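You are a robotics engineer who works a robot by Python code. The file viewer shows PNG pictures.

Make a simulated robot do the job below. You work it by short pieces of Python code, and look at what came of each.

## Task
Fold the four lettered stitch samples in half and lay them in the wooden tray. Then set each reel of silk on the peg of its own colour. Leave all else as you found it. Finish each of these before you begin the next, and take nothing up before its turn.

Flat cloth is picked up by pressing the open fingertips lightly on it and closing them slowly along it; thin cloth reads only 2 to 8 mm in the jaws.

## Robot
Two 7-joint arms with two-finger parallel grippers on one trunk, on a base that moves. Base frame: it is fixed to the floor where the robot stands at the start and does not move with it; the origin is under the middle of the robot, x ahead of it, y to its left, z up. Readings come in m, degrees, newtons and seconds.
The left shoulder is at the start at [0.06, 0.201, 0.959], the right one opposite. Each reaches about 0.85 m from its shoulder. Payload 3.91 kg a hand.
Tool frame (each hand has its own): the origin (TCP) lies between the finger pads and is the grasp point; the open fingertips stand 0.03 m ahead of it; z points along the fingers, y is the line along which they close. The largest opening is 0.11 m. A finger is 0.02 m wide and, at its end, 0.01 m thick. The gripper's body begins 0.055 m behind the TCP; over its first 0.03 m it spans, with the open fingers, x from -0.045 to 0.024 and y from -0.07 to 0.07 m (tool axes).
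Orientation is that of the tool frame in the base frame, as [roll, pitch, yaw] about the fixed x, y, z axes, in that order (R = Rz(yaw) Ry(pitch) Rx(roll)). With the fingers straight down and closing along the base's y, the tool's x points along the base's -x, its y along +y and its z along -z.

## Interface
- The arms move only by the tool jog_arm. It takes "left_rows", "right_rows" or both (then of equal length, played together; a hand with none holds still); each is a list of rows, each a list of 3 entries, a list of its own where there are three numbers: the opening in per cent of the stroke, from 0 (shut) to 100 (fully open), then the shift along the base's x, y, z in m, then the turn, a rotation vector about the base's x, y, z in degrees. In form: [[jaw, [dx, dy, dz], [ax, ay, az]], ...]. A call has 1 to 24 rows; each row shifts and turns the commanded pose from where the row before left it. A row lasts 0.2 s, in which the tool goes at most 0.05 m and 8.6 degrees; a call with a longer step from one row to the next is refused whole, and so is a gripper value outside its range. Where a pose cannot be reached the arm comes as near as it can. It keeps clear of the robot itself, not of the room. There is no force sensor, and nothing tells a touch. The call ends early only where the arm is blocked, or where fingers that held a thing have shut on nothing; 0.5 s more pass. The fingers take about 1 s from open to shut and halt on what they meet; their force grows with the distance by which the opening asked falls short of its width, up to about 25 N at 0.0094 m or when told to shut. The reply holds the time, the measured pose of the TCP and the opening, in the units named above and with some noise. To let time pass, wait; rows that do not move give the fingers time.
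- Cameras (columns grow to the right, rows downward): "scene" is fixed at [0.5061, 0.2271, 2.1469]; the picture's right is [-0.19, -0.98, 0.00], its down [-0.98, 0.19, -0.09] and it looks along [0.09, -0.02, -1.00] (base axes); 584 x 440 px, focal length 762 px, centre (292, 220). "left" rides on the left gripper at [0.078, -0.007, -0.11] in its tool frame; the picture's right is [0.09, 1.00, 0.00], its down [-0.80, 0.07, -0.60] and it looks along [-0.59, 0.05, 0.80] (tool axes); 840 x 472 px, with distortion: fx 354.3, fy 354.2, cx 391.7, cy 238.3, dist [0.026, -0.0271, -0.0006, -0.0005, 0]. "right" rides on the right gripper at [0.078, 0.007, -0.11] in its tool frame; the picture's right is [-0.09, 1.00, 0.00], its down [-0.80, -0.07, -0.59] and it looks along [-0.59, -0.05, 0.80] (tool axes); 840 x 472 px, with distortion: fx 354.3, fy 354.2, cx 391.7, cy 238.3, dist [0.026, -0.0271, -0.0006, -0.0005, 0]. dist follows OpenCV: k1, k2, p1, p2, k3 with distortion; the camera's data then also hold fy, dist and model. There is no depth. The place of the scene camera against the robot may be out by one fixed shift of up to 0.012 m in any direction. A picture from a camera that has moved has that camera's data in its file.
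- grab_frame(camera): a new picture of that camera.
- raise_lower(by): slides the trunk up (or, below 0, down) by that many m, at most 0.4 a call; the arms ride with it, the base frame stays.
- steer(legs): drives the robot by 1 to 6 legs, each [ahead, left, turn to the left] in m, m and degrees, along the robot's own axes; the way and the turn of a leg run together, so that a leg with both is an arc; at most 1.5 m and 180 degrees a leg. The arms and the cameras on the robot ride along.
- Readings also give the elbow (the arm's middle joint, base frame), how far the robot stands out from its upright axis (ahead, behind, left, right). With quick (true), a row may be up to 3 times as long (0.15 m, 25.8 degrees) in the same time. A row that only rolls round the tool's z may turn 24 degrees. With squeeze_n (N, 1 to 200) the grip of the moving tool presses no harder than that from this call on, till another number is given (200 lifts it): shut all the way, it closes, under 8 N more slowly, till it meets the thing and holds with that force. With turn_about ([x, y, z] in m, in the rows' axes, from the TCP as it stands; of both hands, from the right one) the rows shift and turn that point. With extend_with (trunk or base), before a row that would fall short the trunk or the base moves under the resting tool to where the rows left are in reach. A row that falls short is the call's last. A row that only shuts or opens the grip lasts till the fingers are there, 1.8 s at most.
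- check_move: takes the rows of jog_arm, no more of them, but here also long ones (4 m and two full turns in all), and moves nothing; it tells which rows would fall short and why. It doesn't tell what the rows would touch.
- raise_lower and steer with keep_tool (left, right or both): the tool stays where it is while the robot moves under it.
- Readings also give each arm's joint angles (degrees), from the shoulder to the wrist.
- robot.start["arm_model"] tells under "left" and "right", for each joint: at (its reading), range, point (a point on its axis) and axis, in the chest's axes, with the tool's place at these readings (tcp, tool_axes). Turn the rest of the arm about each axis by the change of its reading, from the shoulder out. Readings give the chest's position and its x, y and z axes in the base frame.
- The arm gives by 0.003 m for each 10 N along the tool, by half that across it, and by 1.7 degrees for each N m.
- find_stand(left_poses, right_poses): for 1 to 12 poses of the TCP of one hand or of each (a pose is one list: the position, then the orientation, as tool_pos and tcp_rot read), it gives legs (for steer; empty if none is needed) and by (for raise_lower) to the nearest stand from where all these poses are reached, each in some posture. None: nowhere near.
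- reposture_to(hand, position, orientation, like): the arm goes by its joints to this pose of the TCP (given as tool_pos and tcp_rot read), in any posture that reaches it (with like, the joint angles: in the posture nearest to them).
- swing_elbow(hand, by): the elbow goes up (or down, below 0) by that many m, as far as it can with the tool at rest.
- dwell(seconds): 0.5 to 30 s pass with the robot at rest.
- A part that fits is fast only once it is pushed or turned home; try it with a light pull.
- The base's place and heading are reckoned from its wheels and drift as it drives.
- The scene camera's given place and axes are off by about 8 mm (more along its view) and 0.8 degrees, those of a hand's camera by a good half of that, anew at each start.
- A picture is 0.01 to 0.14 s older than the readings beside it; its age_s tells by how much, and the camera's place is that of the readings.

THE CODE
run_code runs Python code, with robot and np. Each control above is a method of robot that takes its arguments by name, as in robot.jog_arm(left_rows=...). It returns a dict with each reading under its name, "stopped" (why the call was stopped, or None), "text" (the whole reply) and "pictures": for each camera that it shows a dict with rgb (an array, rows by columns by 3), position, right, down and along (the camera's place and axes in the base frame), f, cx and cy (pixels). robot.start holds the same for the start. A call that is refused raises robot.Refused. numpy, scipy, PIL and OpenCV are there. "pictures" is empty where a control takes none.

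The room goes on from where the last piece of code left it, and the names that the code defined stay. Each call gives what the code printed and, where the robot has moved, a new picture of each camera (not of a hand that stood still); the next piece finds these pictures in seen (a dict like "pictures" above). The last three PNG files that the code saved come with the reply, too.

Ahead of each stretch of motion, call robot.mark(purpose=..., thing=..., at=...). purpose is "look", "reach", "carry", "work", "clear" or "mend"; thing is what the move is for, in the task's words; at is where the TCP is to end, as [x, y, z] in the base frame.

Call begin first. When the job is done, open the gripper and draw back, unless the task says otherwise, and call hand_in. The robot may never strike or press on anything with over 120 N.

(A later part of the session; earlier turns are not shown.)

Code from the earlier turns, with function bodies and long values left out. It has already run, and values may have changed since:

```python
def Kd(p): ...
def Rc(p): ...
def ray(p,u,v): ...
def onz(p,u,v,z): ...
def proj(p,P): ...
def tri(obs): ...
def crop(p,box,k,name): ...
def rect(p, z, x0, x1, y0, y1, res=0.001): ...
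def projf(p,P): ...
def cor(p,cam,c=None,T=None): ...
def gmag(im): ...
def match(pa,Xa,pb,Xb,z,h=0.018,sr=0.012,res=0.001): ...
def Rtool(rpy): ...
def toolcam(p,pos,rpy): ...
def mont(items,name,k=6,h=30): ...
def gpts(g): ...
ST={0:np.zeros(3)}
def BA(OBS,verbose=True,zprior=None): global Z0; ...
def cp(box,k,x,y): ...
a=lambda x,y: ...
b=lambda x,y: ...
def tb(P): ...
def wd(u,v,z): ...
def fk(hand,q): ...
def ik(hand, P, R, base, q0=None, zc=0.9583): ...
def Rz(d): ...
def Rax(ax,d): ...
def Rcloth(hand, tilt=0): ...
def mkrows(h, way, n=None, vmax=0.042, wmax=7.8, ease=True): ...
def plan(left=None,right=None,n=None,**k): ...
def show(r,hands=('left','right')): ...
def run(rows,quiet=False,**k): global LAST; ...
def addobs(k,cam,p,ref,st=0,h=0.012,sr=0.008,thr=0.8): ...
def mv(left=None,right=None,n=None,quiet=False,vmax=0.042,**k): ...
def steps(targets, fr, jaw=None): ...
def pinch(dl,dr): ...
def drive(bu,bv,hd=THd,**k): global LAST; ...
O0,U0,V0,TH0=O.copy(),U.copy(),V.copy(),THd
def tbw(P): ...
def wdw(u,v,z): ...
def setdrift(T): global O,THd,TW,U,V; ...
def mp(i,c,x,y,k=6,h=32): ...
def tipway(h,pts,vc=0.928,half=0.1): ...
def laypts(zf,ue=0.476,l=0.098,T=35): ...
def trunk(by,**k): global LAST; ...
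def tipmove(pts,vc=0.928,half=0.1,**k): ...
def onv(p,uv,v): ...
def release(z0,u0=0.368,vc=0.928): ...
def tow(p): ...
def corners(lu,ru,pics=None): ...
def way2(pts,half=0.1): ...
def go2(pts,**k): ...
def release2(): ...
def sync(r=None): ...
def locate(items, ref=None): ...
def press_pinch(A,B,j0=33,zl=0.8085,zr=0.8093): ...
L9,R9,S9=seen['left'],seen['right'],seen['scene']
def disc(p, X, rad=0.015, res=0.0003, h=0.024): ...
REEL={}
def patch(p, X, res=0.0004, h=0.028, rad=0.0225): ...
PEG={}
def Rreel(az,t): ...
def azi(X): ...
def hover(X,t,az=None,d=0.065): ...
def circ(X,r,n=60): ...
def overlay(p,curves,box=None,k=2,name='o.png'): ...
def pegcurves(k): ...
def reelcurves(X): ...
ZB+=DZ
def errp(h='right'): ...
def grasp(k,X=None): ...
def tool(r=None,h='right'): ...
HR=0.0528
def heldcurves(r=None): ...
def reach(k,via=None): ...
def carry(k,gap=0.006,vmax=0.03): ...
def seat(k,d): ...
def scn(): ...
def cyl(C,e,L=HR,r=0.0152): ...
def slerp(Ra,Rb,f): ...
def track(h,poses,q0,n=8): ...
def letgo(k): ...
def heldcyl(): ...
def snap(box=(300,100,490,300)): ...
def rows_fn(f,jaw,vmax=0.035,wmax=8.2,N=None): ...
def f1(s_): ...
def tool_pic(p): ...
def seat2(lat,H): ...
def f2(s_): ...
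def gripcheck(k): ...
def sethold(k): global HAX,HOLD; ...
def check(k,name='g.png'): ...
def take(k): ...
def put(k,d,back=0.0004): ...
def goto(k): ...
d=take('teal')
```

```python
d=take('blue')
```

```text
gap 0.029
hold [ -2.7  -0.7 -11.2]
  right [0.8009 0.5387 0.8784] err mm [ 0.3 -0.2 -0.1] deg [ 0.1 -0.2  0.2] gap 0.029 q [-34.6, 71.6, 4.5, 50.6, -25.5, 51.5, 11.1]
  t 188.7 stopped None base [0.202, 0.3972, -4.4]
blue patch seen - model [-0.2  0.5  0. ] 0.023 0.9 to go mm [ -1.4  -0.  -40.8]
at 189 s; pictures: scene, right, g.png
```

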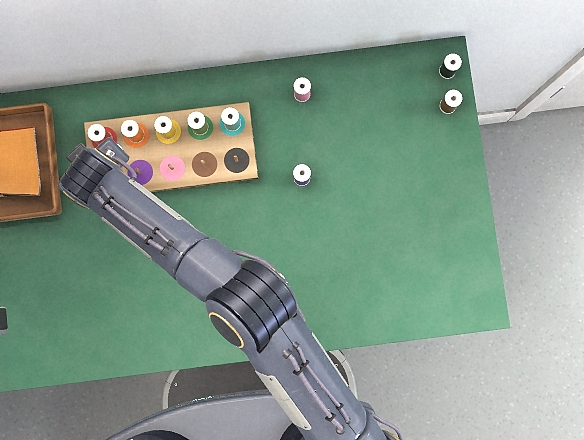

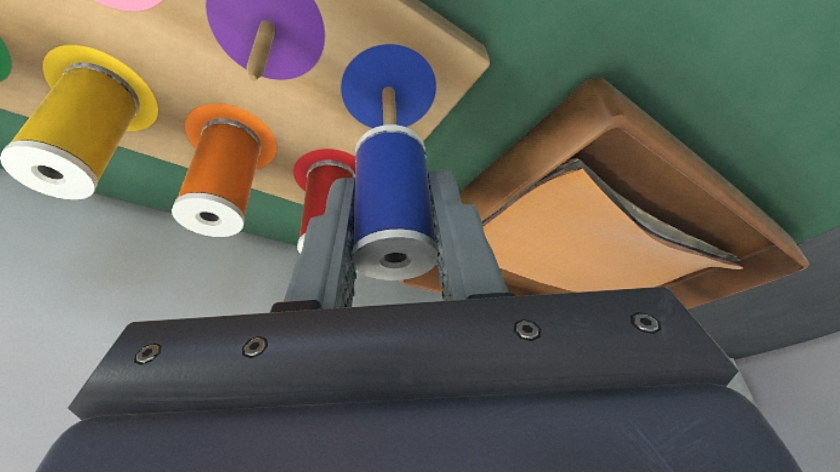

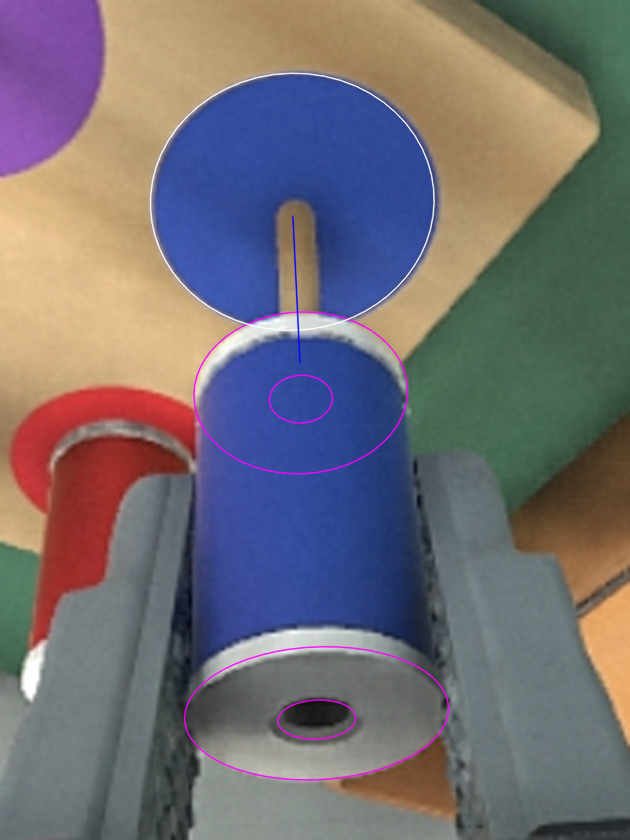

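```python
put('blue',d,back=0.0001); goto('purple')
```

```text
right [0.7992 0.5387 0.8383] err mm [ 0.1 -0.1  0.6] deg [ 0.1 -0.2  0.1] gap 0.029 q [-33.2, 74.5, 5.2, 52.3, -28.1, 47.1, 12.9]
  t 190.5 stopped None base [0.202, 0.3972, -4.4]
  right [0.7304 0.1975 0.8212] err mm [ 0.1 -0.3  0.2] deg [ 0.3  0.  -0.1] gap 0.0499 q [-14.9, 44.2, -13.4, 100.4, -29.7, 20.1, 24.7]
  t 195.7 stopped None base [0.202, 0.3972, -4.4]
reel in tool frame [ -3.   -0.2 -11.6]
at 196 s; pictures: scene, right, seated.png, g.png
```

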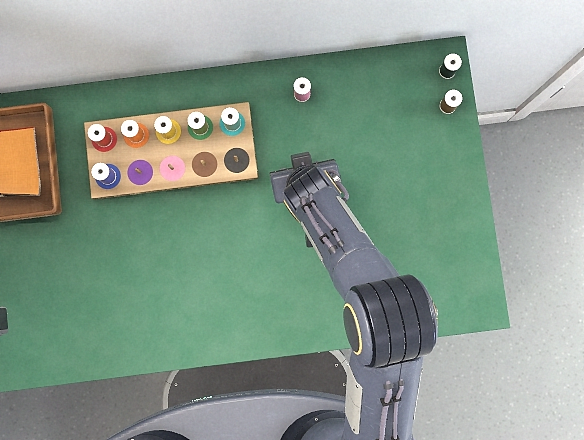

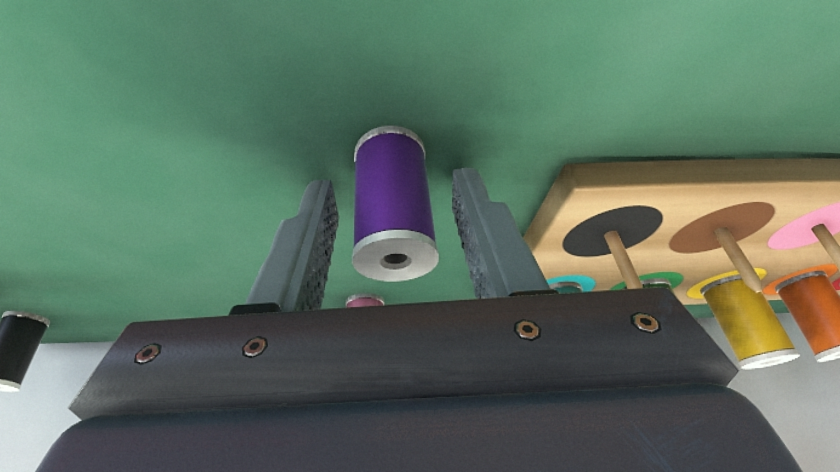

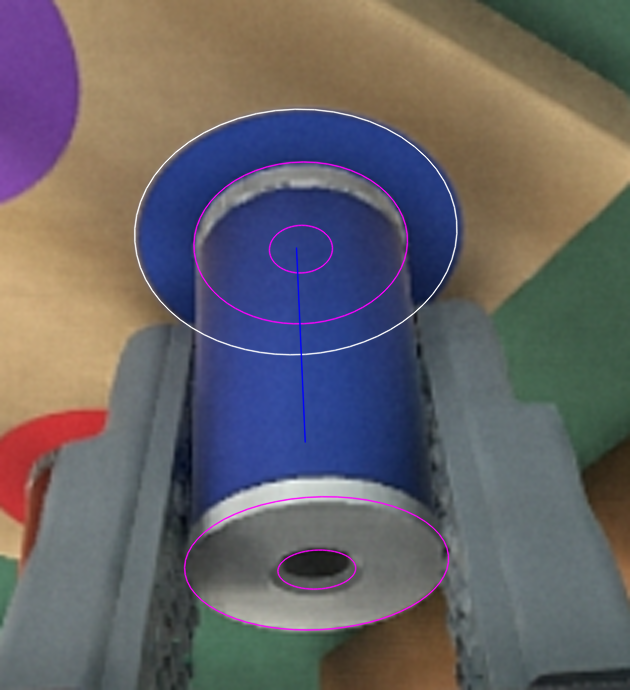

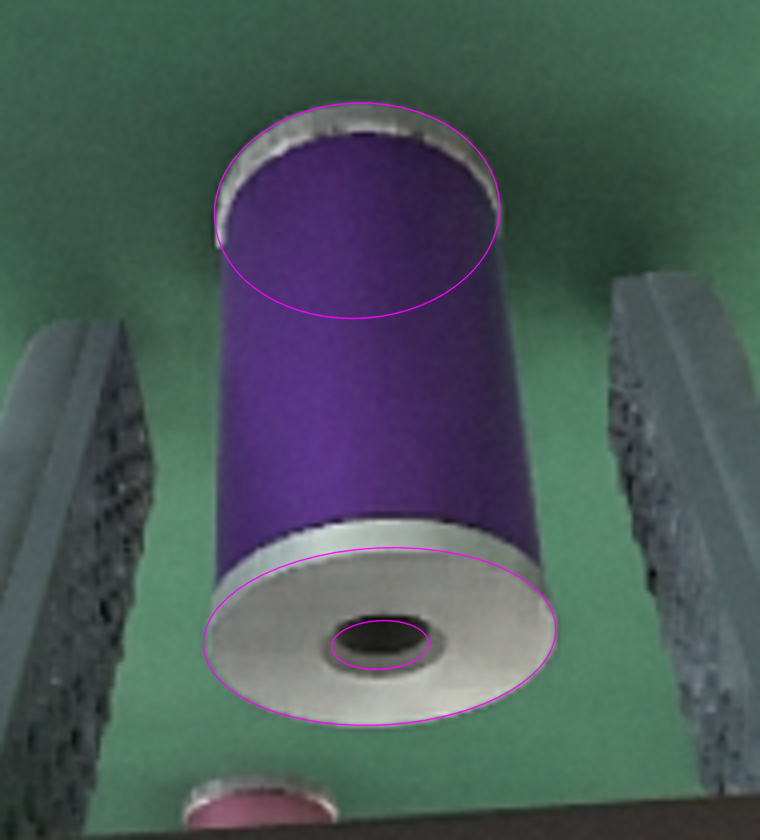

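```python
d=take('purple')
```

```text
gap 0.0281
hold [ -2.9  -0.7 -11.4]
  right [0.7965 0.4803 0.8783] err mm [ 0.4 -0.4 -0. ] deg [ 0.1 -0.2  0.1] gap 0.0281 q [-30.6, 64.3, 3.4, 62.7, -27.4, 46.1, 14.6]
  t 200.6 stopped None base [0.202, 0.3972, -4.4]
purple patch seen - model [-0.1  0.6  0. ] 0.0231 0.9 to go mm [ -1.6   0.4 -41.2]
at 201 s; pictures: scene, right, g.png
```

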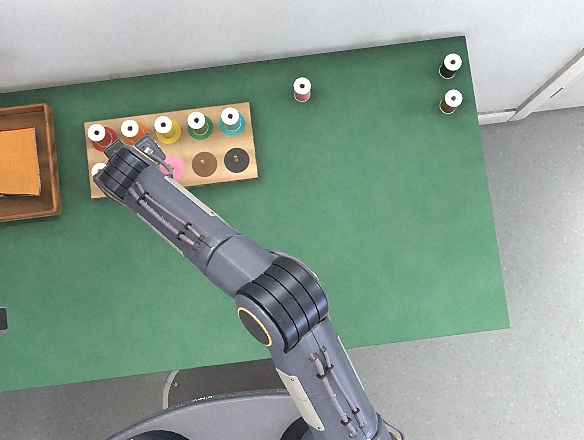

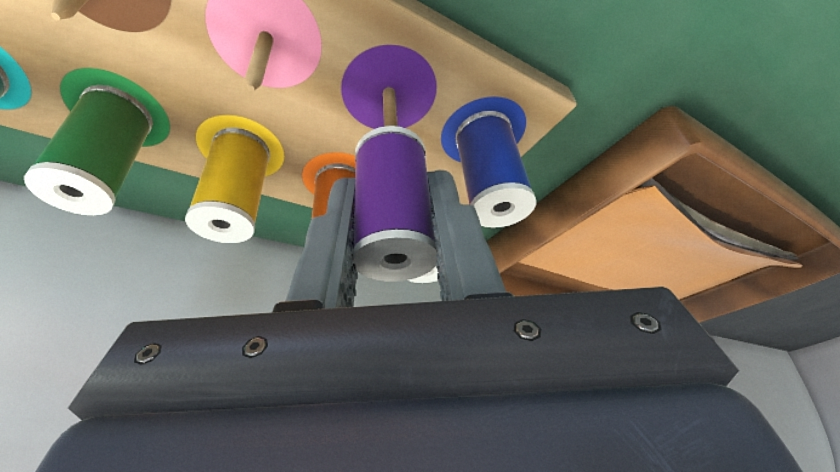

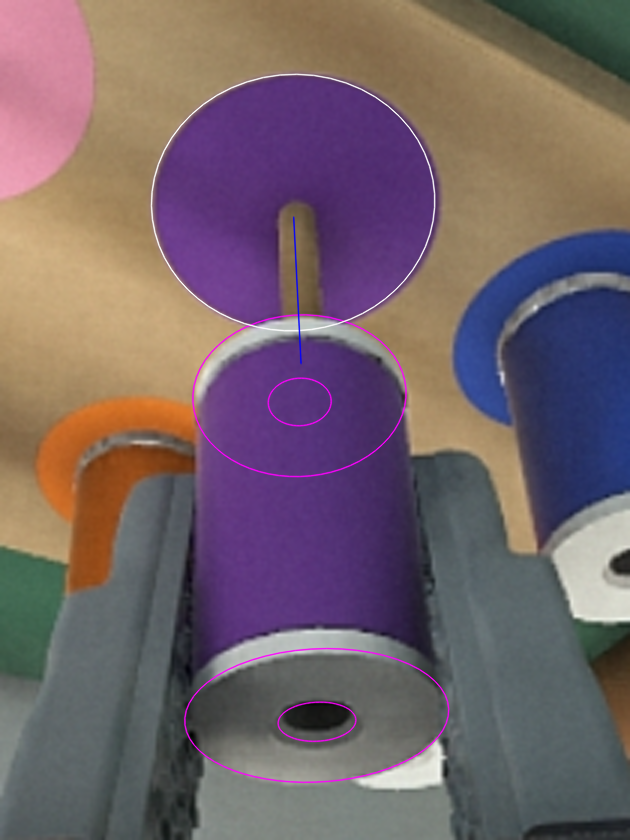

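```python
sb=scn()
for k in('pink','brown','black'):
    X=tb(disc(sb,wd(*REEL[k]))['c']); print(k,((X-REEL[k])*1000).round(1)); REEL[k]=X
put('purple',d,back=0.0001); goto('pink')
```

```text
pink [-0. -0.  0.]
brown [-0.  0.  0.]
black [ 0. -0.  0.]
  right [0.7948 0.4805 0.8377] err mm [ 0.3 -0.6  0.5] deg [ 0.1 -0.3  0.1] gap 0.0281 q [-30.1, 67.6, 2.1, 64.2, -28.1, 41.0, 15.7]
  t 202.4 stopped None base [0.202, 0.3972, -4.4]
  right [0.8819 0.1661 0.8212] err mm [ 0.2 -0.3  0.2] deg [ 0.1 -0.   0.3] gap 0.0499 q [-4.4, 60.7, -4.8, 62.8, -25.3, 35.2, 14.3]
  t 207.3 stopped None base [0.202, 0.3972, -4.4]
reel in tool frame [ -3.7  -0.4 -11.3]
at 207 s; pictures: scene, right, seated.png, g.png
```

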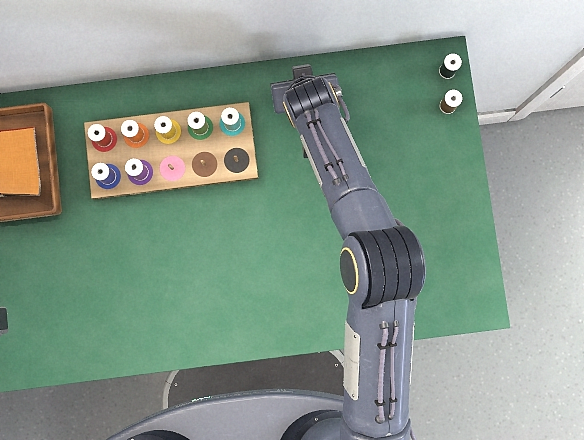

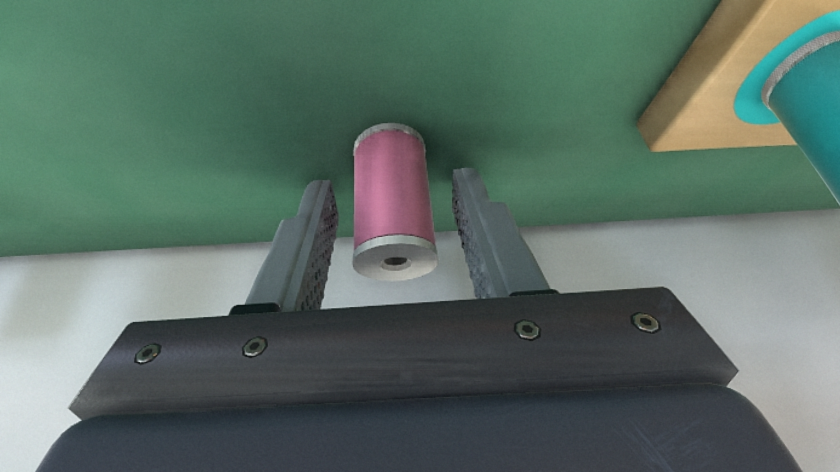

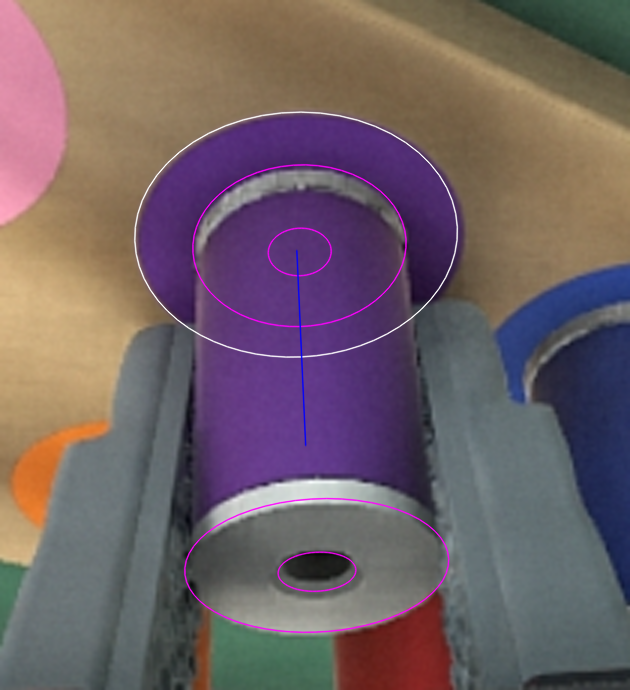

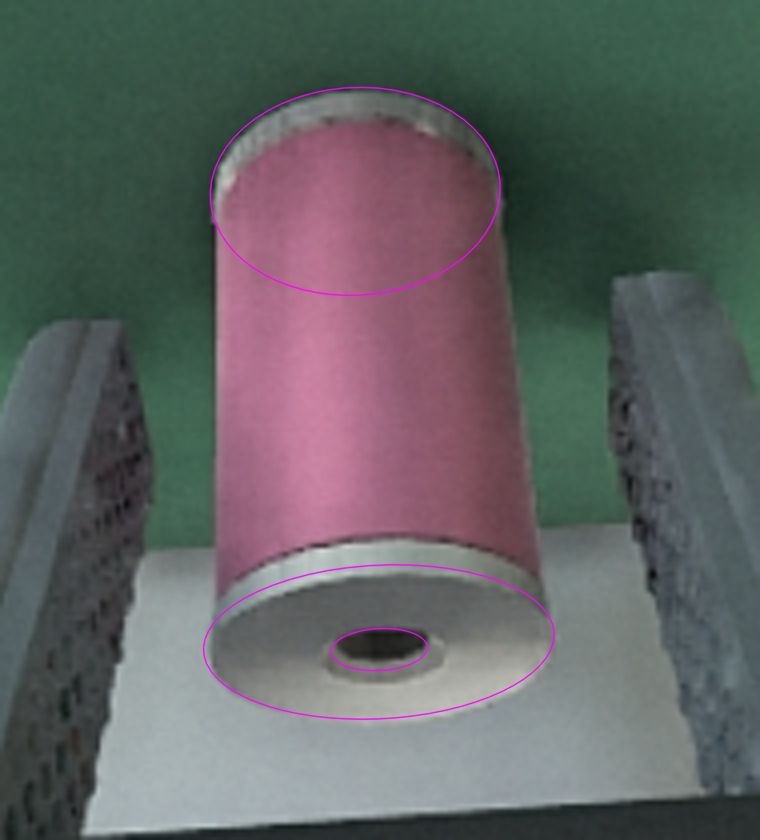

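```python
d=take('pink')
```

```text
gap 0.0285
hold [ -3.8  -0.8 -11.3]
  right [0.7911 0.4221 0.8783] err mm [-0.3 -0.6  0.2] deg [-0. -0. -0.] gap 0.0285 q [-28.4, 56.7, -1.0, 75.8, -28.5, 35.5, 18.6]
  t 212.1 stopped None base [0.202, 0.3972, -4.4]
pink patch seen - model [0.5 0.6 0. ] 0.023 0.91 to go mm [ -0.3   0.4 -41.1]
at 212 s; pictures: scene, right, g.png
```

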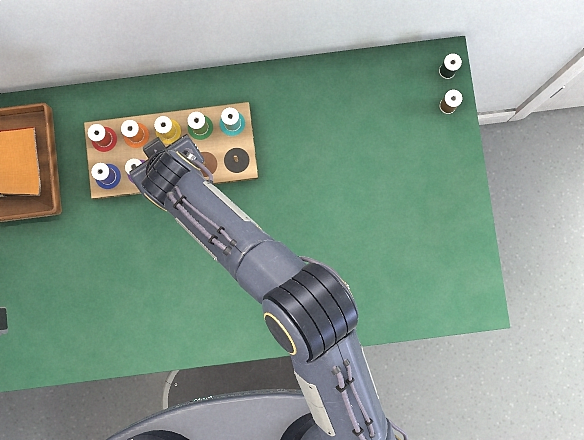

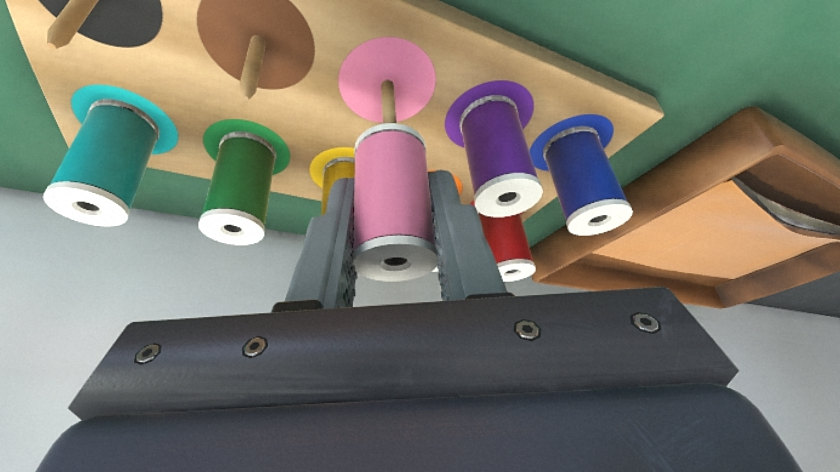

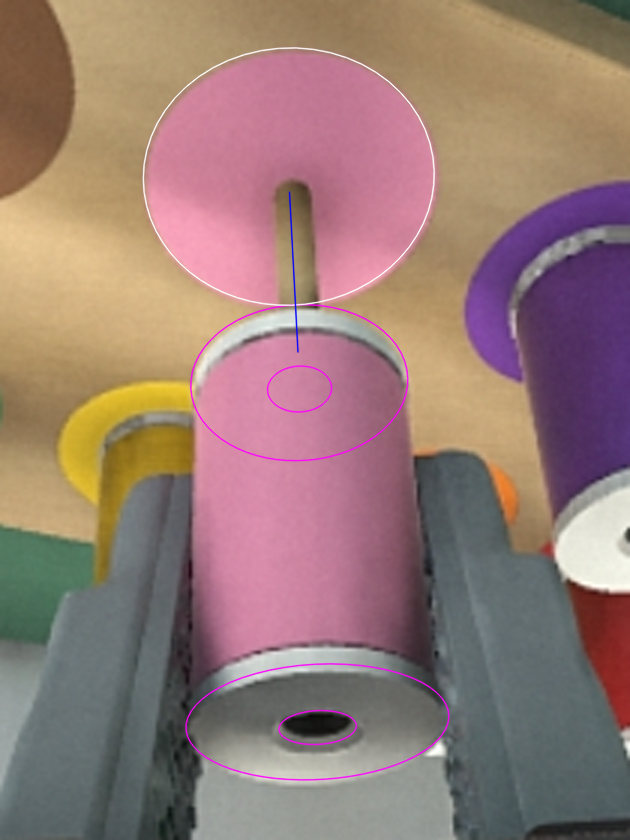

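```python
put('pink',d,back=0.0003); goto('brown')
```

```text
right [0.7909 0.423  0.8371] err mm [0.1 0.  0.1] deg [ 0.1  0.  -0.1] gap 0.0285 q [-28.1, 60.8, -2.7, 76.6, -29.4, 30.4, 20.0]
  t 213.9 stopped None base [0.202, 0.3972, -4.4]
  right [ 0.8066 -0.0888  0.8207] err mm [-0.1 -0.1 -0.3] deg [-0.2 -0.1  0.3] gap 0.0484 q [15.1, 51.4, -10.8, 66.2, -17.8, 32.0, 10.8]
  t 219.9 stopped None base [0.202, 0.3972, -4.4]
reel in tool frame [ -4.5  -0.6 -11.6]
at 220 s; pictures: scene, right, seated.png, g.png
```

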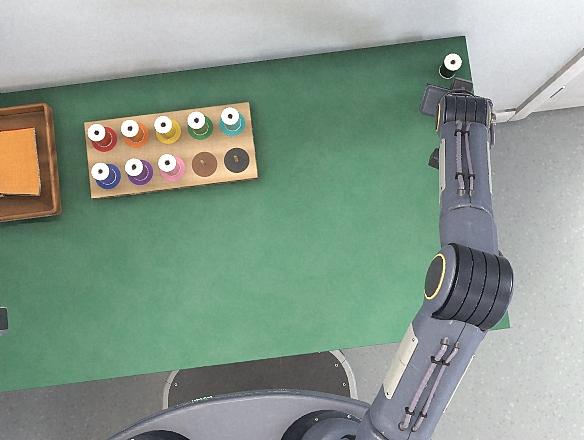

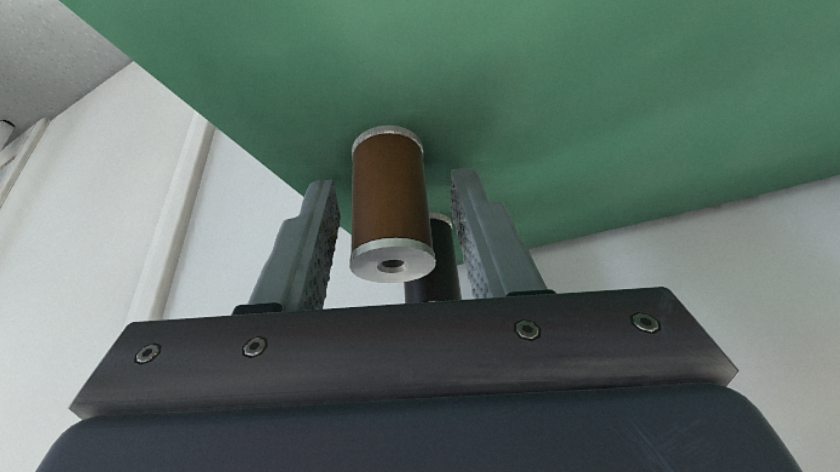

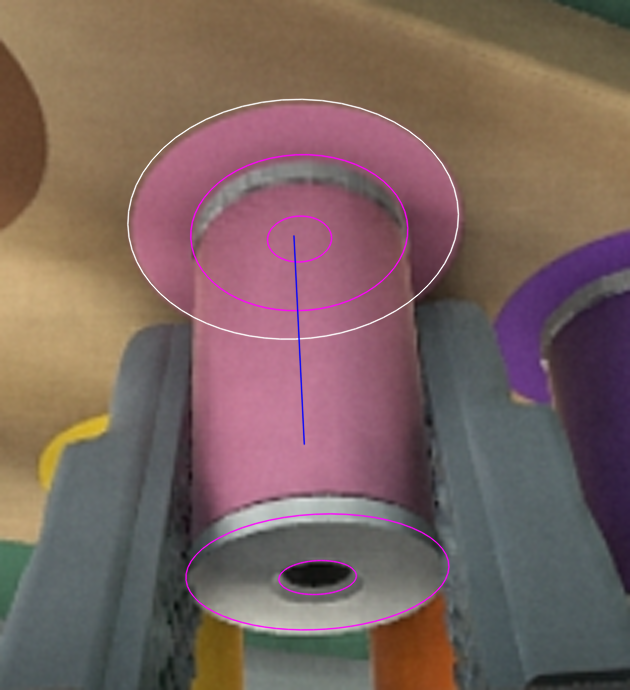

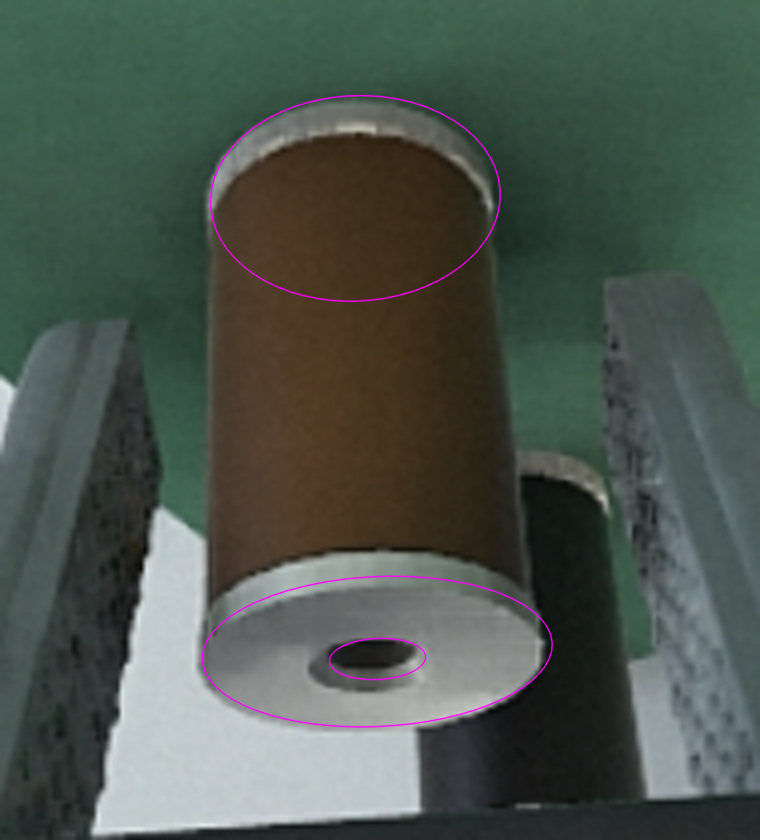

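```python
d=take('brown')
```

```text
gap 0.0286
hold [ -3.8  -0.7 -11.9]
  right [0.7883 0.3639 0.8771] err mm [ 0.6 -0.8 -0.5] deg [ 0.2 -0.3  0.3] gap 0.0286 q [-24.9, 52.0, -3.3, 82.3, -29.3, 31.8, 20.1]
  t 225.9 stopped None base [0.202, 0.3972, -4.4]
brown patch seen - model [0.1 0.4 0. ] 0.0231 0.94 to go mm [ -1.6   0.4 -40.4]
at 226 s; pictures: scene, right, g.png
```

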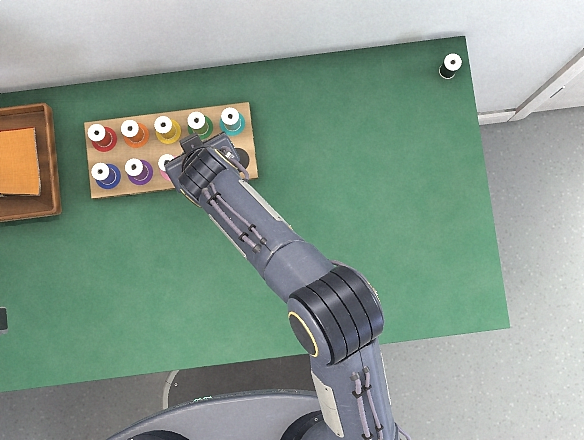

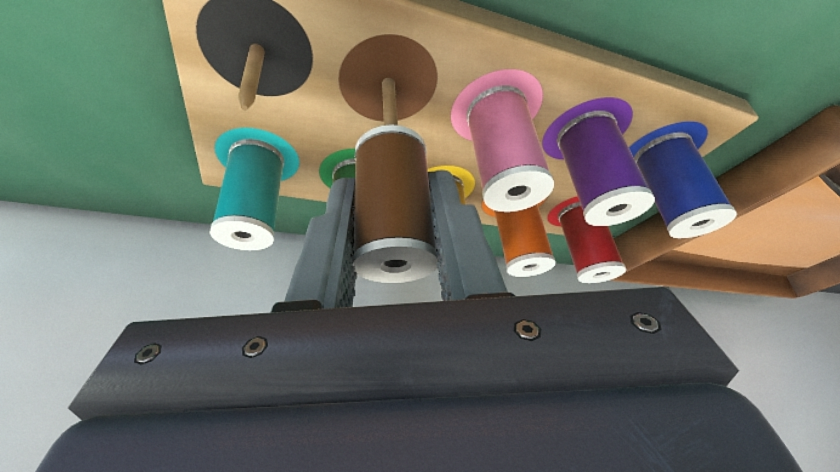

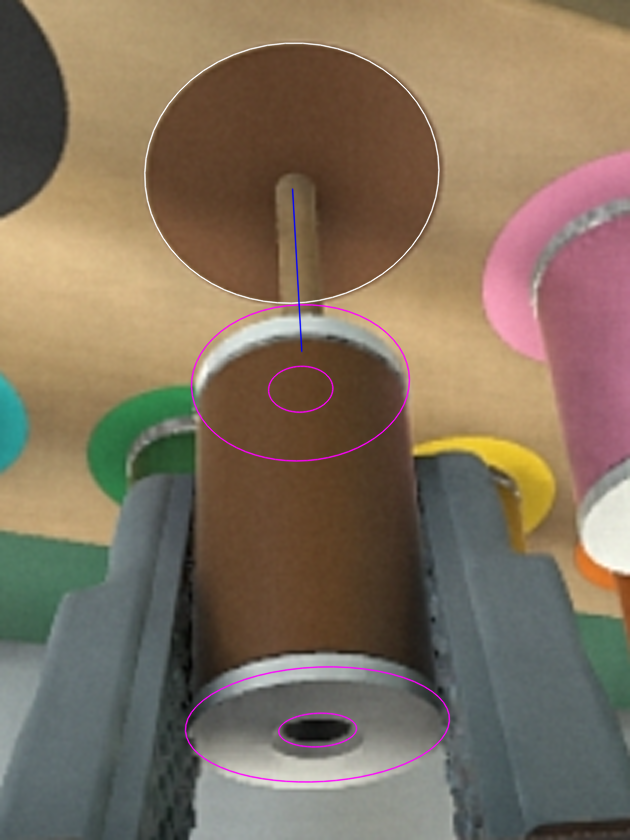

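```python
put('brown',d,back=0.0016); goto('black')
```

```text
right [0.7849 0.3644 0.837 ] err mm [ 0.3 -0.3 -0.2] deg [ 0.2 -0.3  0.3] gap 0.0286 q [-25.0, 55.8, -5.5, 84.0, -30.3, 26.1, 22.0]
  t 227.9 stopped None base [0.202, 0.3972, -4.4]
  right [ 0.8713 -0.1022  0.8213] err mm [ 0.8 -0.3  0.3] deg [0.  0.1 0.3] gap 0.0496 q [16.8, 61.8, -7.2, 45.3, -17.3, 39.8, 7.6]
  t 233.5 stopped None base [0.202, 0.3972, -4.4]
reel in tool frame [ -4.   -0.8 -11.2]
at 234 s; pictures: scene, right, seated.png, g.png
```

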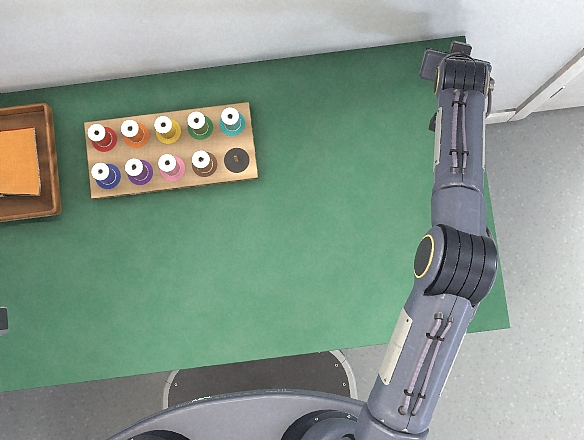

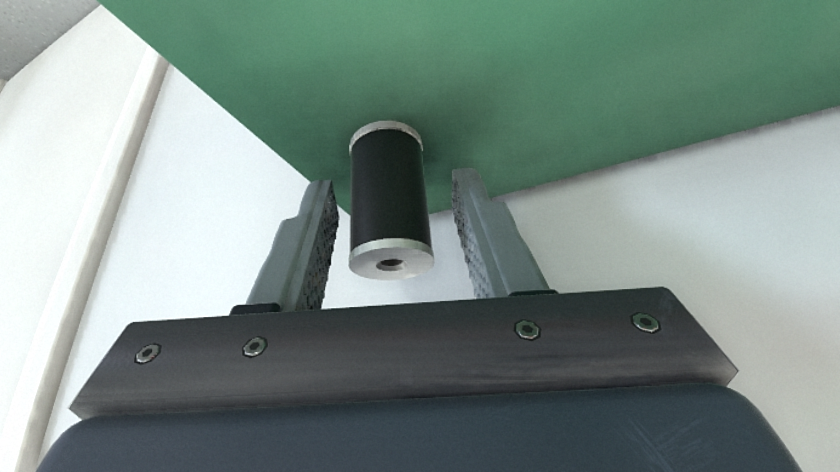

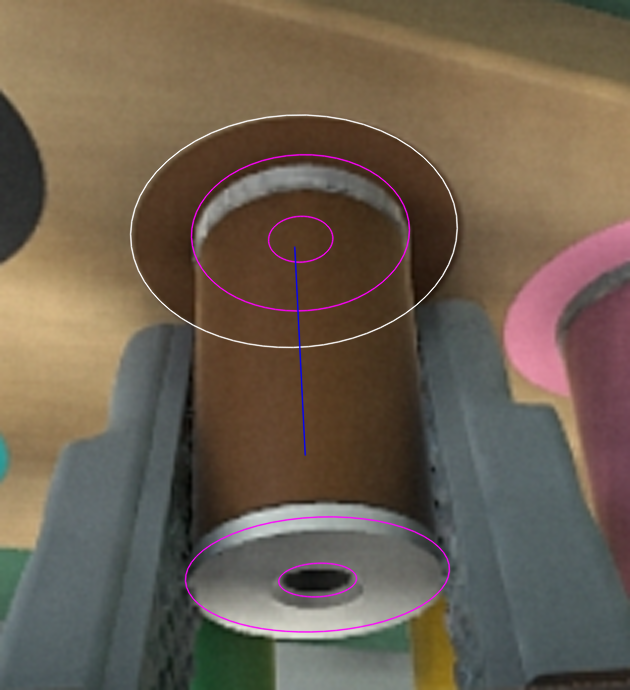

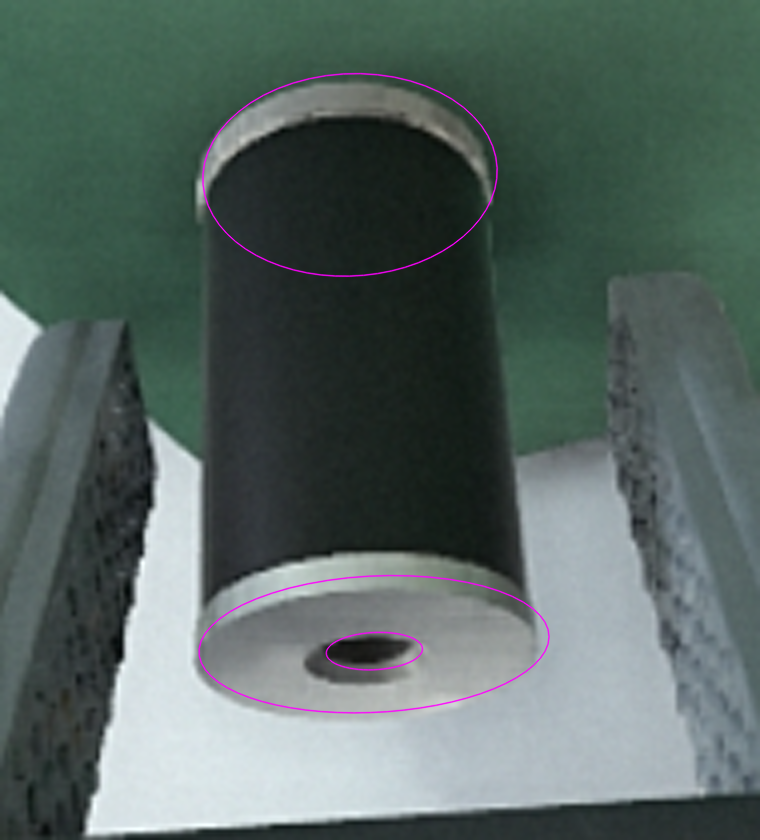

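```python
d=take('black')
```

```text
gap 0.0285
hold [ -3.9  -0.6 -11.1]
  right [0.7839 0.3072 0.8785] err mm [0.3 0.4 0.2] deg [ 0.1  0.  -0. ] gap 0.0285 q [-23.0, 47.1, -7.8, 89.5, -30.8, 25.2, 23.7]
  t 239.0 stopped None base [0.202, 0.3972, -4.4]
black patch seen - model [0.4 0.4 0. ] 0.0231 0.94 to go mm [ -1.   -0.8 -41.4]
at 239 s; pictures: scene, right, g.png
```

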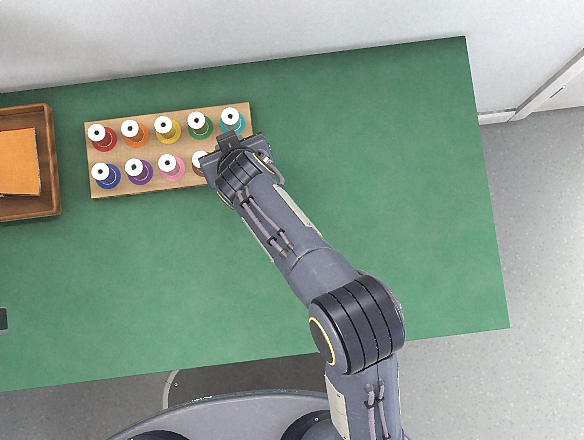

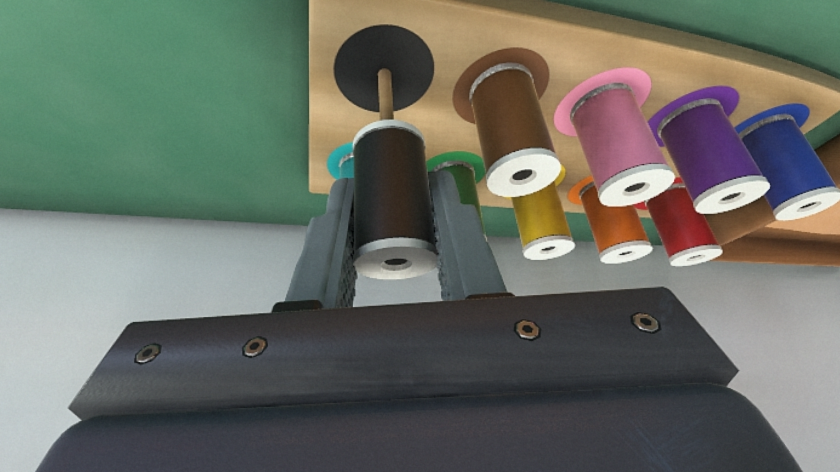

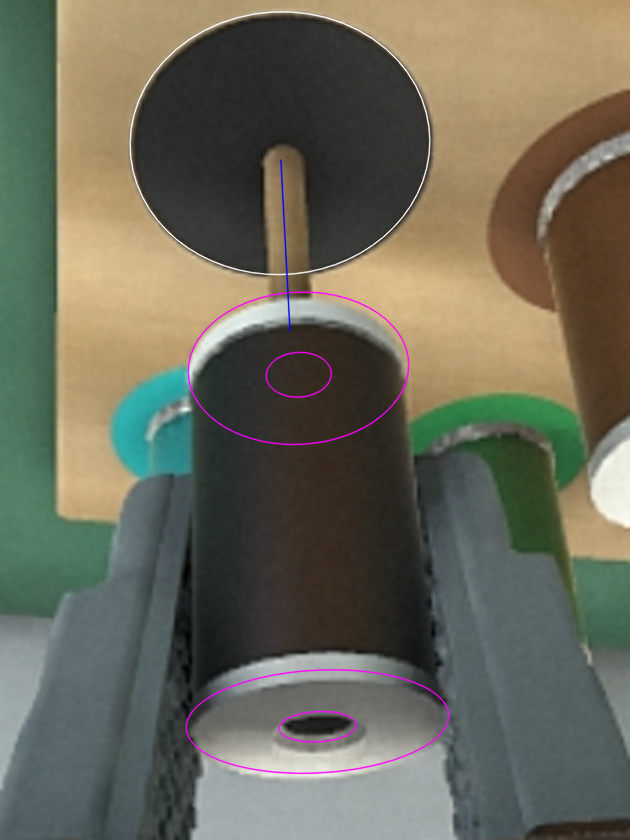

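```python
put('black',d,back=0.0008)
PE=wd(0.19,0.36,0.97)
rows=plan(right=[(wd(0.32,0.43,0.935),Rreel(14,22),55),(PE,Rreel(10,8),100)])
n=len(rows['right_rows']); rows['left_rows']=[[float(j),[0,0,0],[0,0,0]] for j in np.linspace(18,100,n+1)[1:]]
c=robot.check_move(**rows)['text']; assert 'every row' in c,c
robot.mark(purpose='clear',thing='hands clear of the peg board',at=PE.tolist())
r=run(rows)
sb=scn()
for k in PEG:
    q=disc(sb,wd(PEG[k][0],PEG[k][1],ZB+HR)); print(k,((tb(q['c'])-PEG[k])*1000).round(1)[:2],round(q['r'],4))
crop(sb,(0,85,280,235),5,'a.png')
gl=robot.grab_frame(camera='left')['pictures']['left']; crop(gl,(560,0,840,340),4,'b.png')
```

```text
right [0.7821 0.3055 0.8379] err mm [ 0.2 -0.4  0.9] deg [ 0.1  0.  -0.1] gap 0.0283 q [-22.9, 51.4, -10.3, 90.7, -31.8, 19.1, 25.4]
  t 240.9 stopped None base [0.202, 0.3972, -4.4]
  right [0.6096 0.234  0.9706] err mm [ 0.2 -0.3  0.6] deg [ 0.  -0.3  0. ] gap 0.1096 q [-24.7, 18.0, -6.2, 109.2, -23.0, 53.1, 21.2]
  left [0.5756 0.718  0.9503] err mm [0. 0. 0.] deg [-0.2 -0.2  0. ] gap 0.1098 q [13.5, 4.6, -3.9, 113.6, -21.9, 57.4, -96.3]
  t 244.4 stopped None base [0.202, 0.3972, -4.4]
red [ 0.8 -0.1] 0.0152
orange [ 0.8 -0. ] 0.0152
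yellow [0.1 0. ] 0.0152
green [0.5 0.1] 0.0152
teal [ 0.2 -0.9] 0.0154
blue [ 0.  -0.1] 0.0153
purple [ 0.2 -0.3] 0.0154
pink [0.9 0.1] 0.0156
brown [-0.6 -0.1] 0.0153
black [ 0.3 -1.2] 0.0154
at 244 s; pictures: scene, right, left, seated.png, a.png, b.png
```

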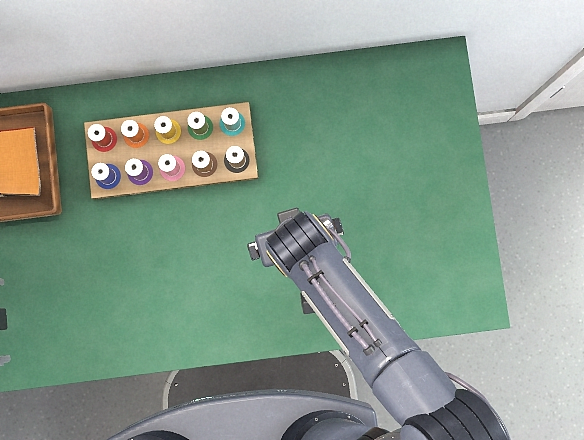

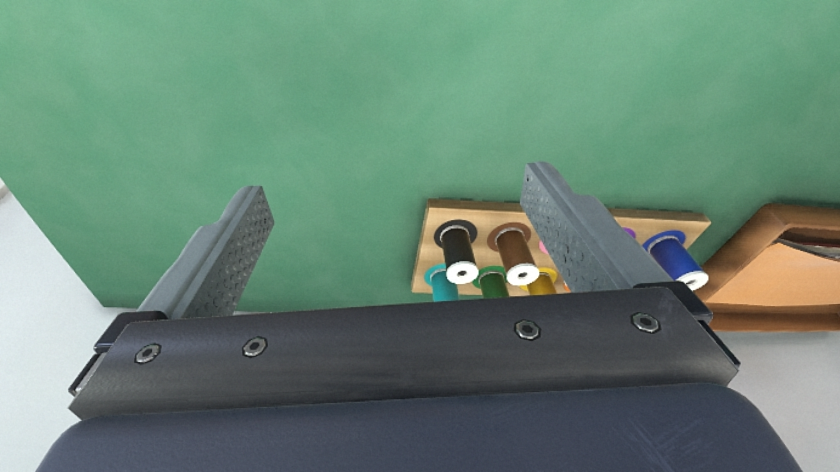

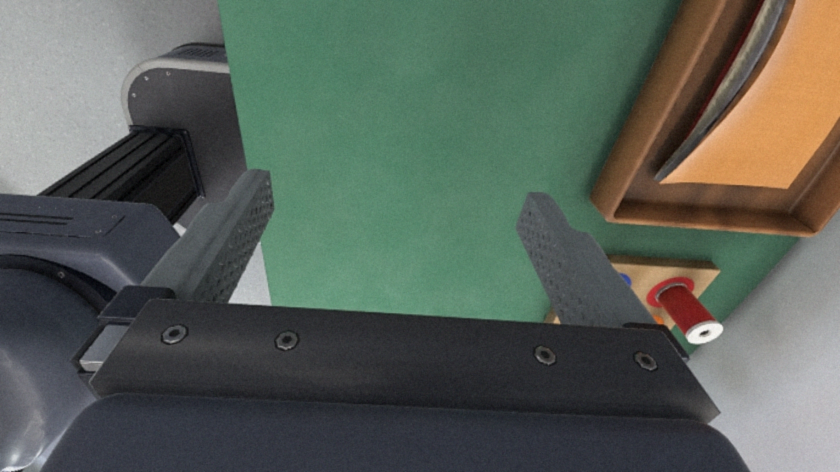

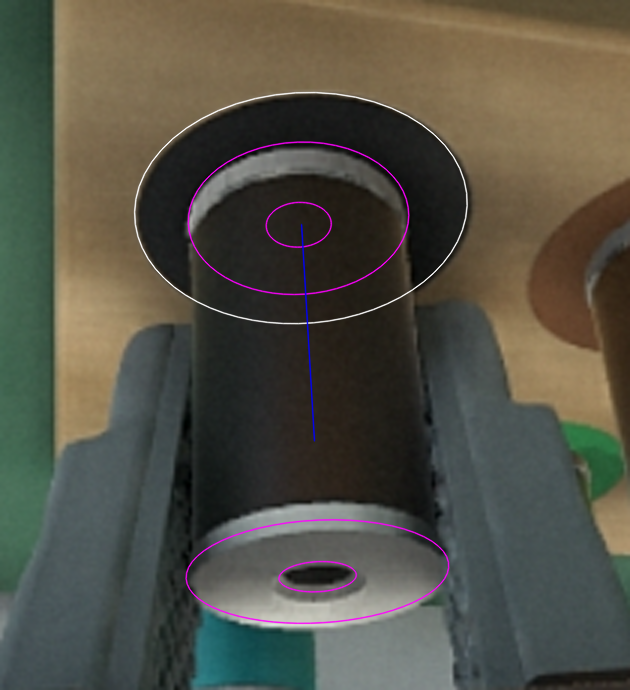

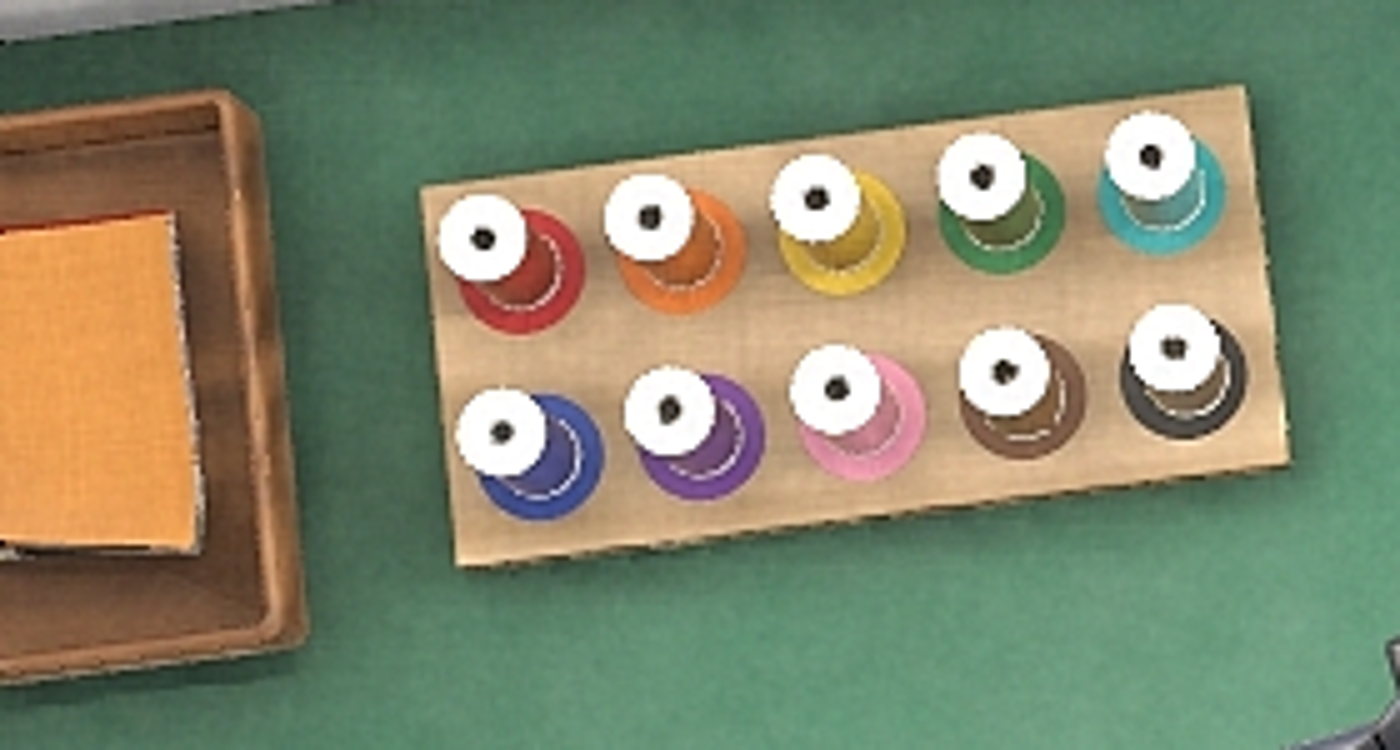

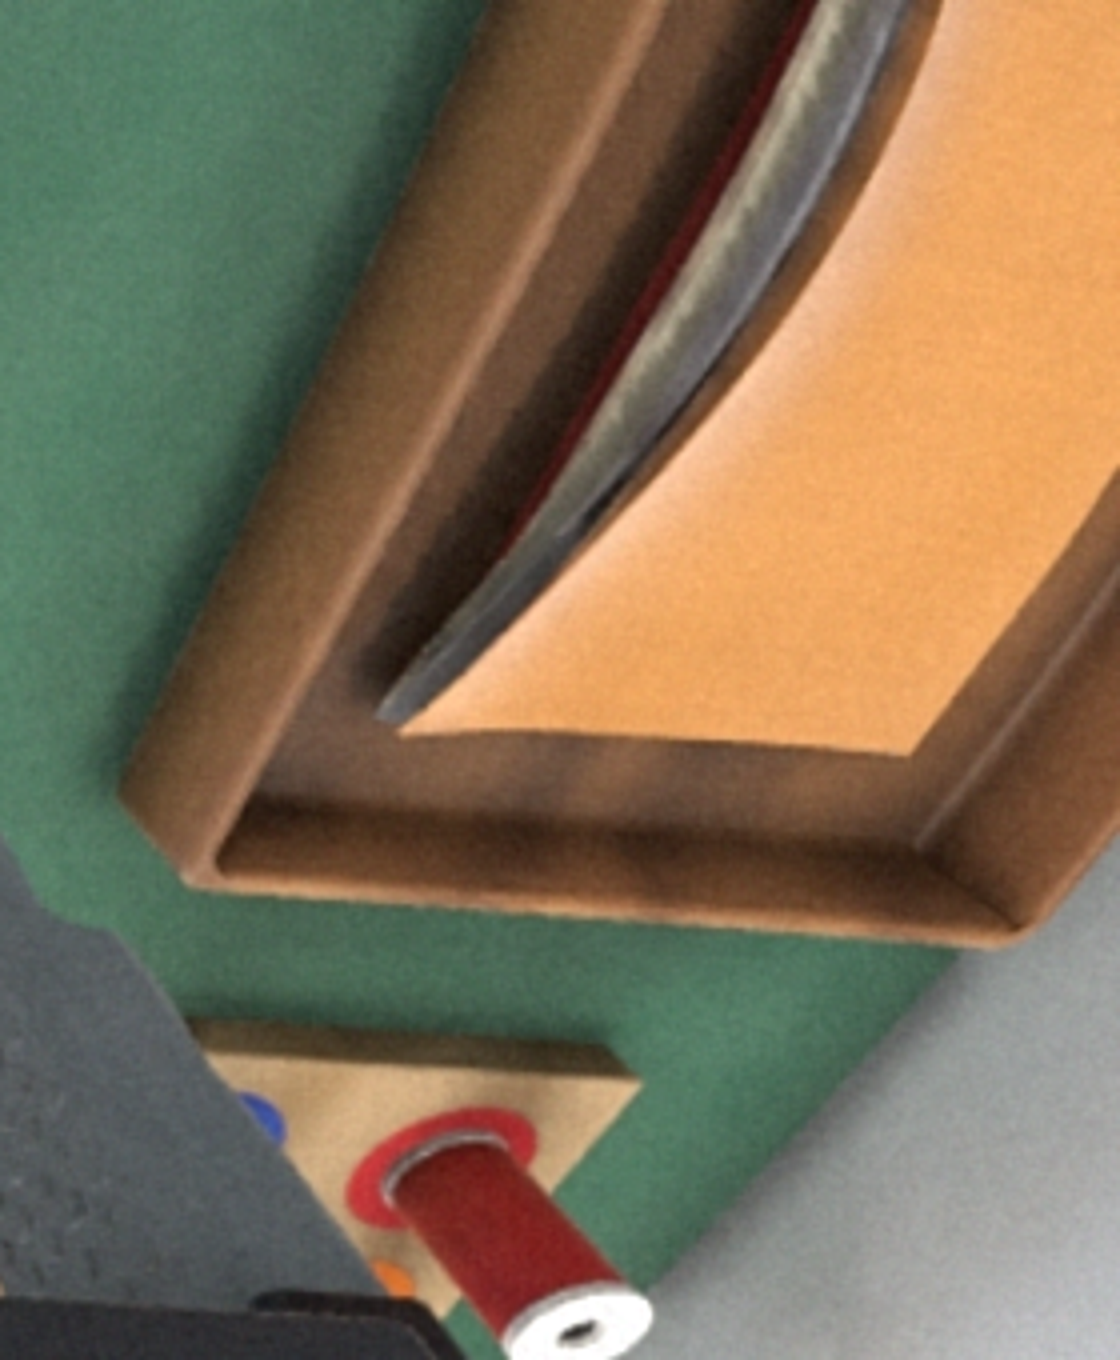

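```python
pl=cor(gl,'left'); pr=cor(R9,'right'); 
def rt(p,uv,T):
    q=cor(p[0],p[1],T=T); o,d=ray(q,*uv); return tbw(o),np.array([d@U0,d@V0,d[2]])
# top sample's folded edge: rays from the parked left camera against the curve seen from the right hand after the release
cur=np.array([cp((240,60),4,x-800,y) for x,y in[(1470,132),(1452,260),(1435,400),(1418,540),(1412,650),(1418,780),(1436,890),(1458,968)]])
cur=np.c_[np.interp(np.linspace(0,7,200),range(8),cur[:,0]),np.interp(np.linspace(0,7,200),range(8),cur[:,1])]
Lq=cor(gl,'left',T=ST[3]); Rq=cor(R9,'right',T=ST[2])
for xy in[(400,735),(620,505),(760,345),(880,150),(940,5)]:
    uv=cp((560,0),4,*xy); best=min((tri([(Lq,*uv),(Rq,*c_)]) for c_ in cur[::2]),key=lambda t:t[1][0]); print(tbw(best[0]),best[1])
```

```text
[0.337  0.8022 0.8027] [0.0008, 0.0008]
[0.3466 0.8522 0.8077] [0.0, 0.0]
[0.3485 0.8818 0.8137] [0.0001, 0.0001]
[0.3507 0.9121 0.813 ] [0.0, 0.0]
[0.3515 0.9333 0.8103] [0.0, 0.0]
at 244 s; pictures: none, as the robot has not moved
```

Request:
hand_in()

```text
Handed in.
```

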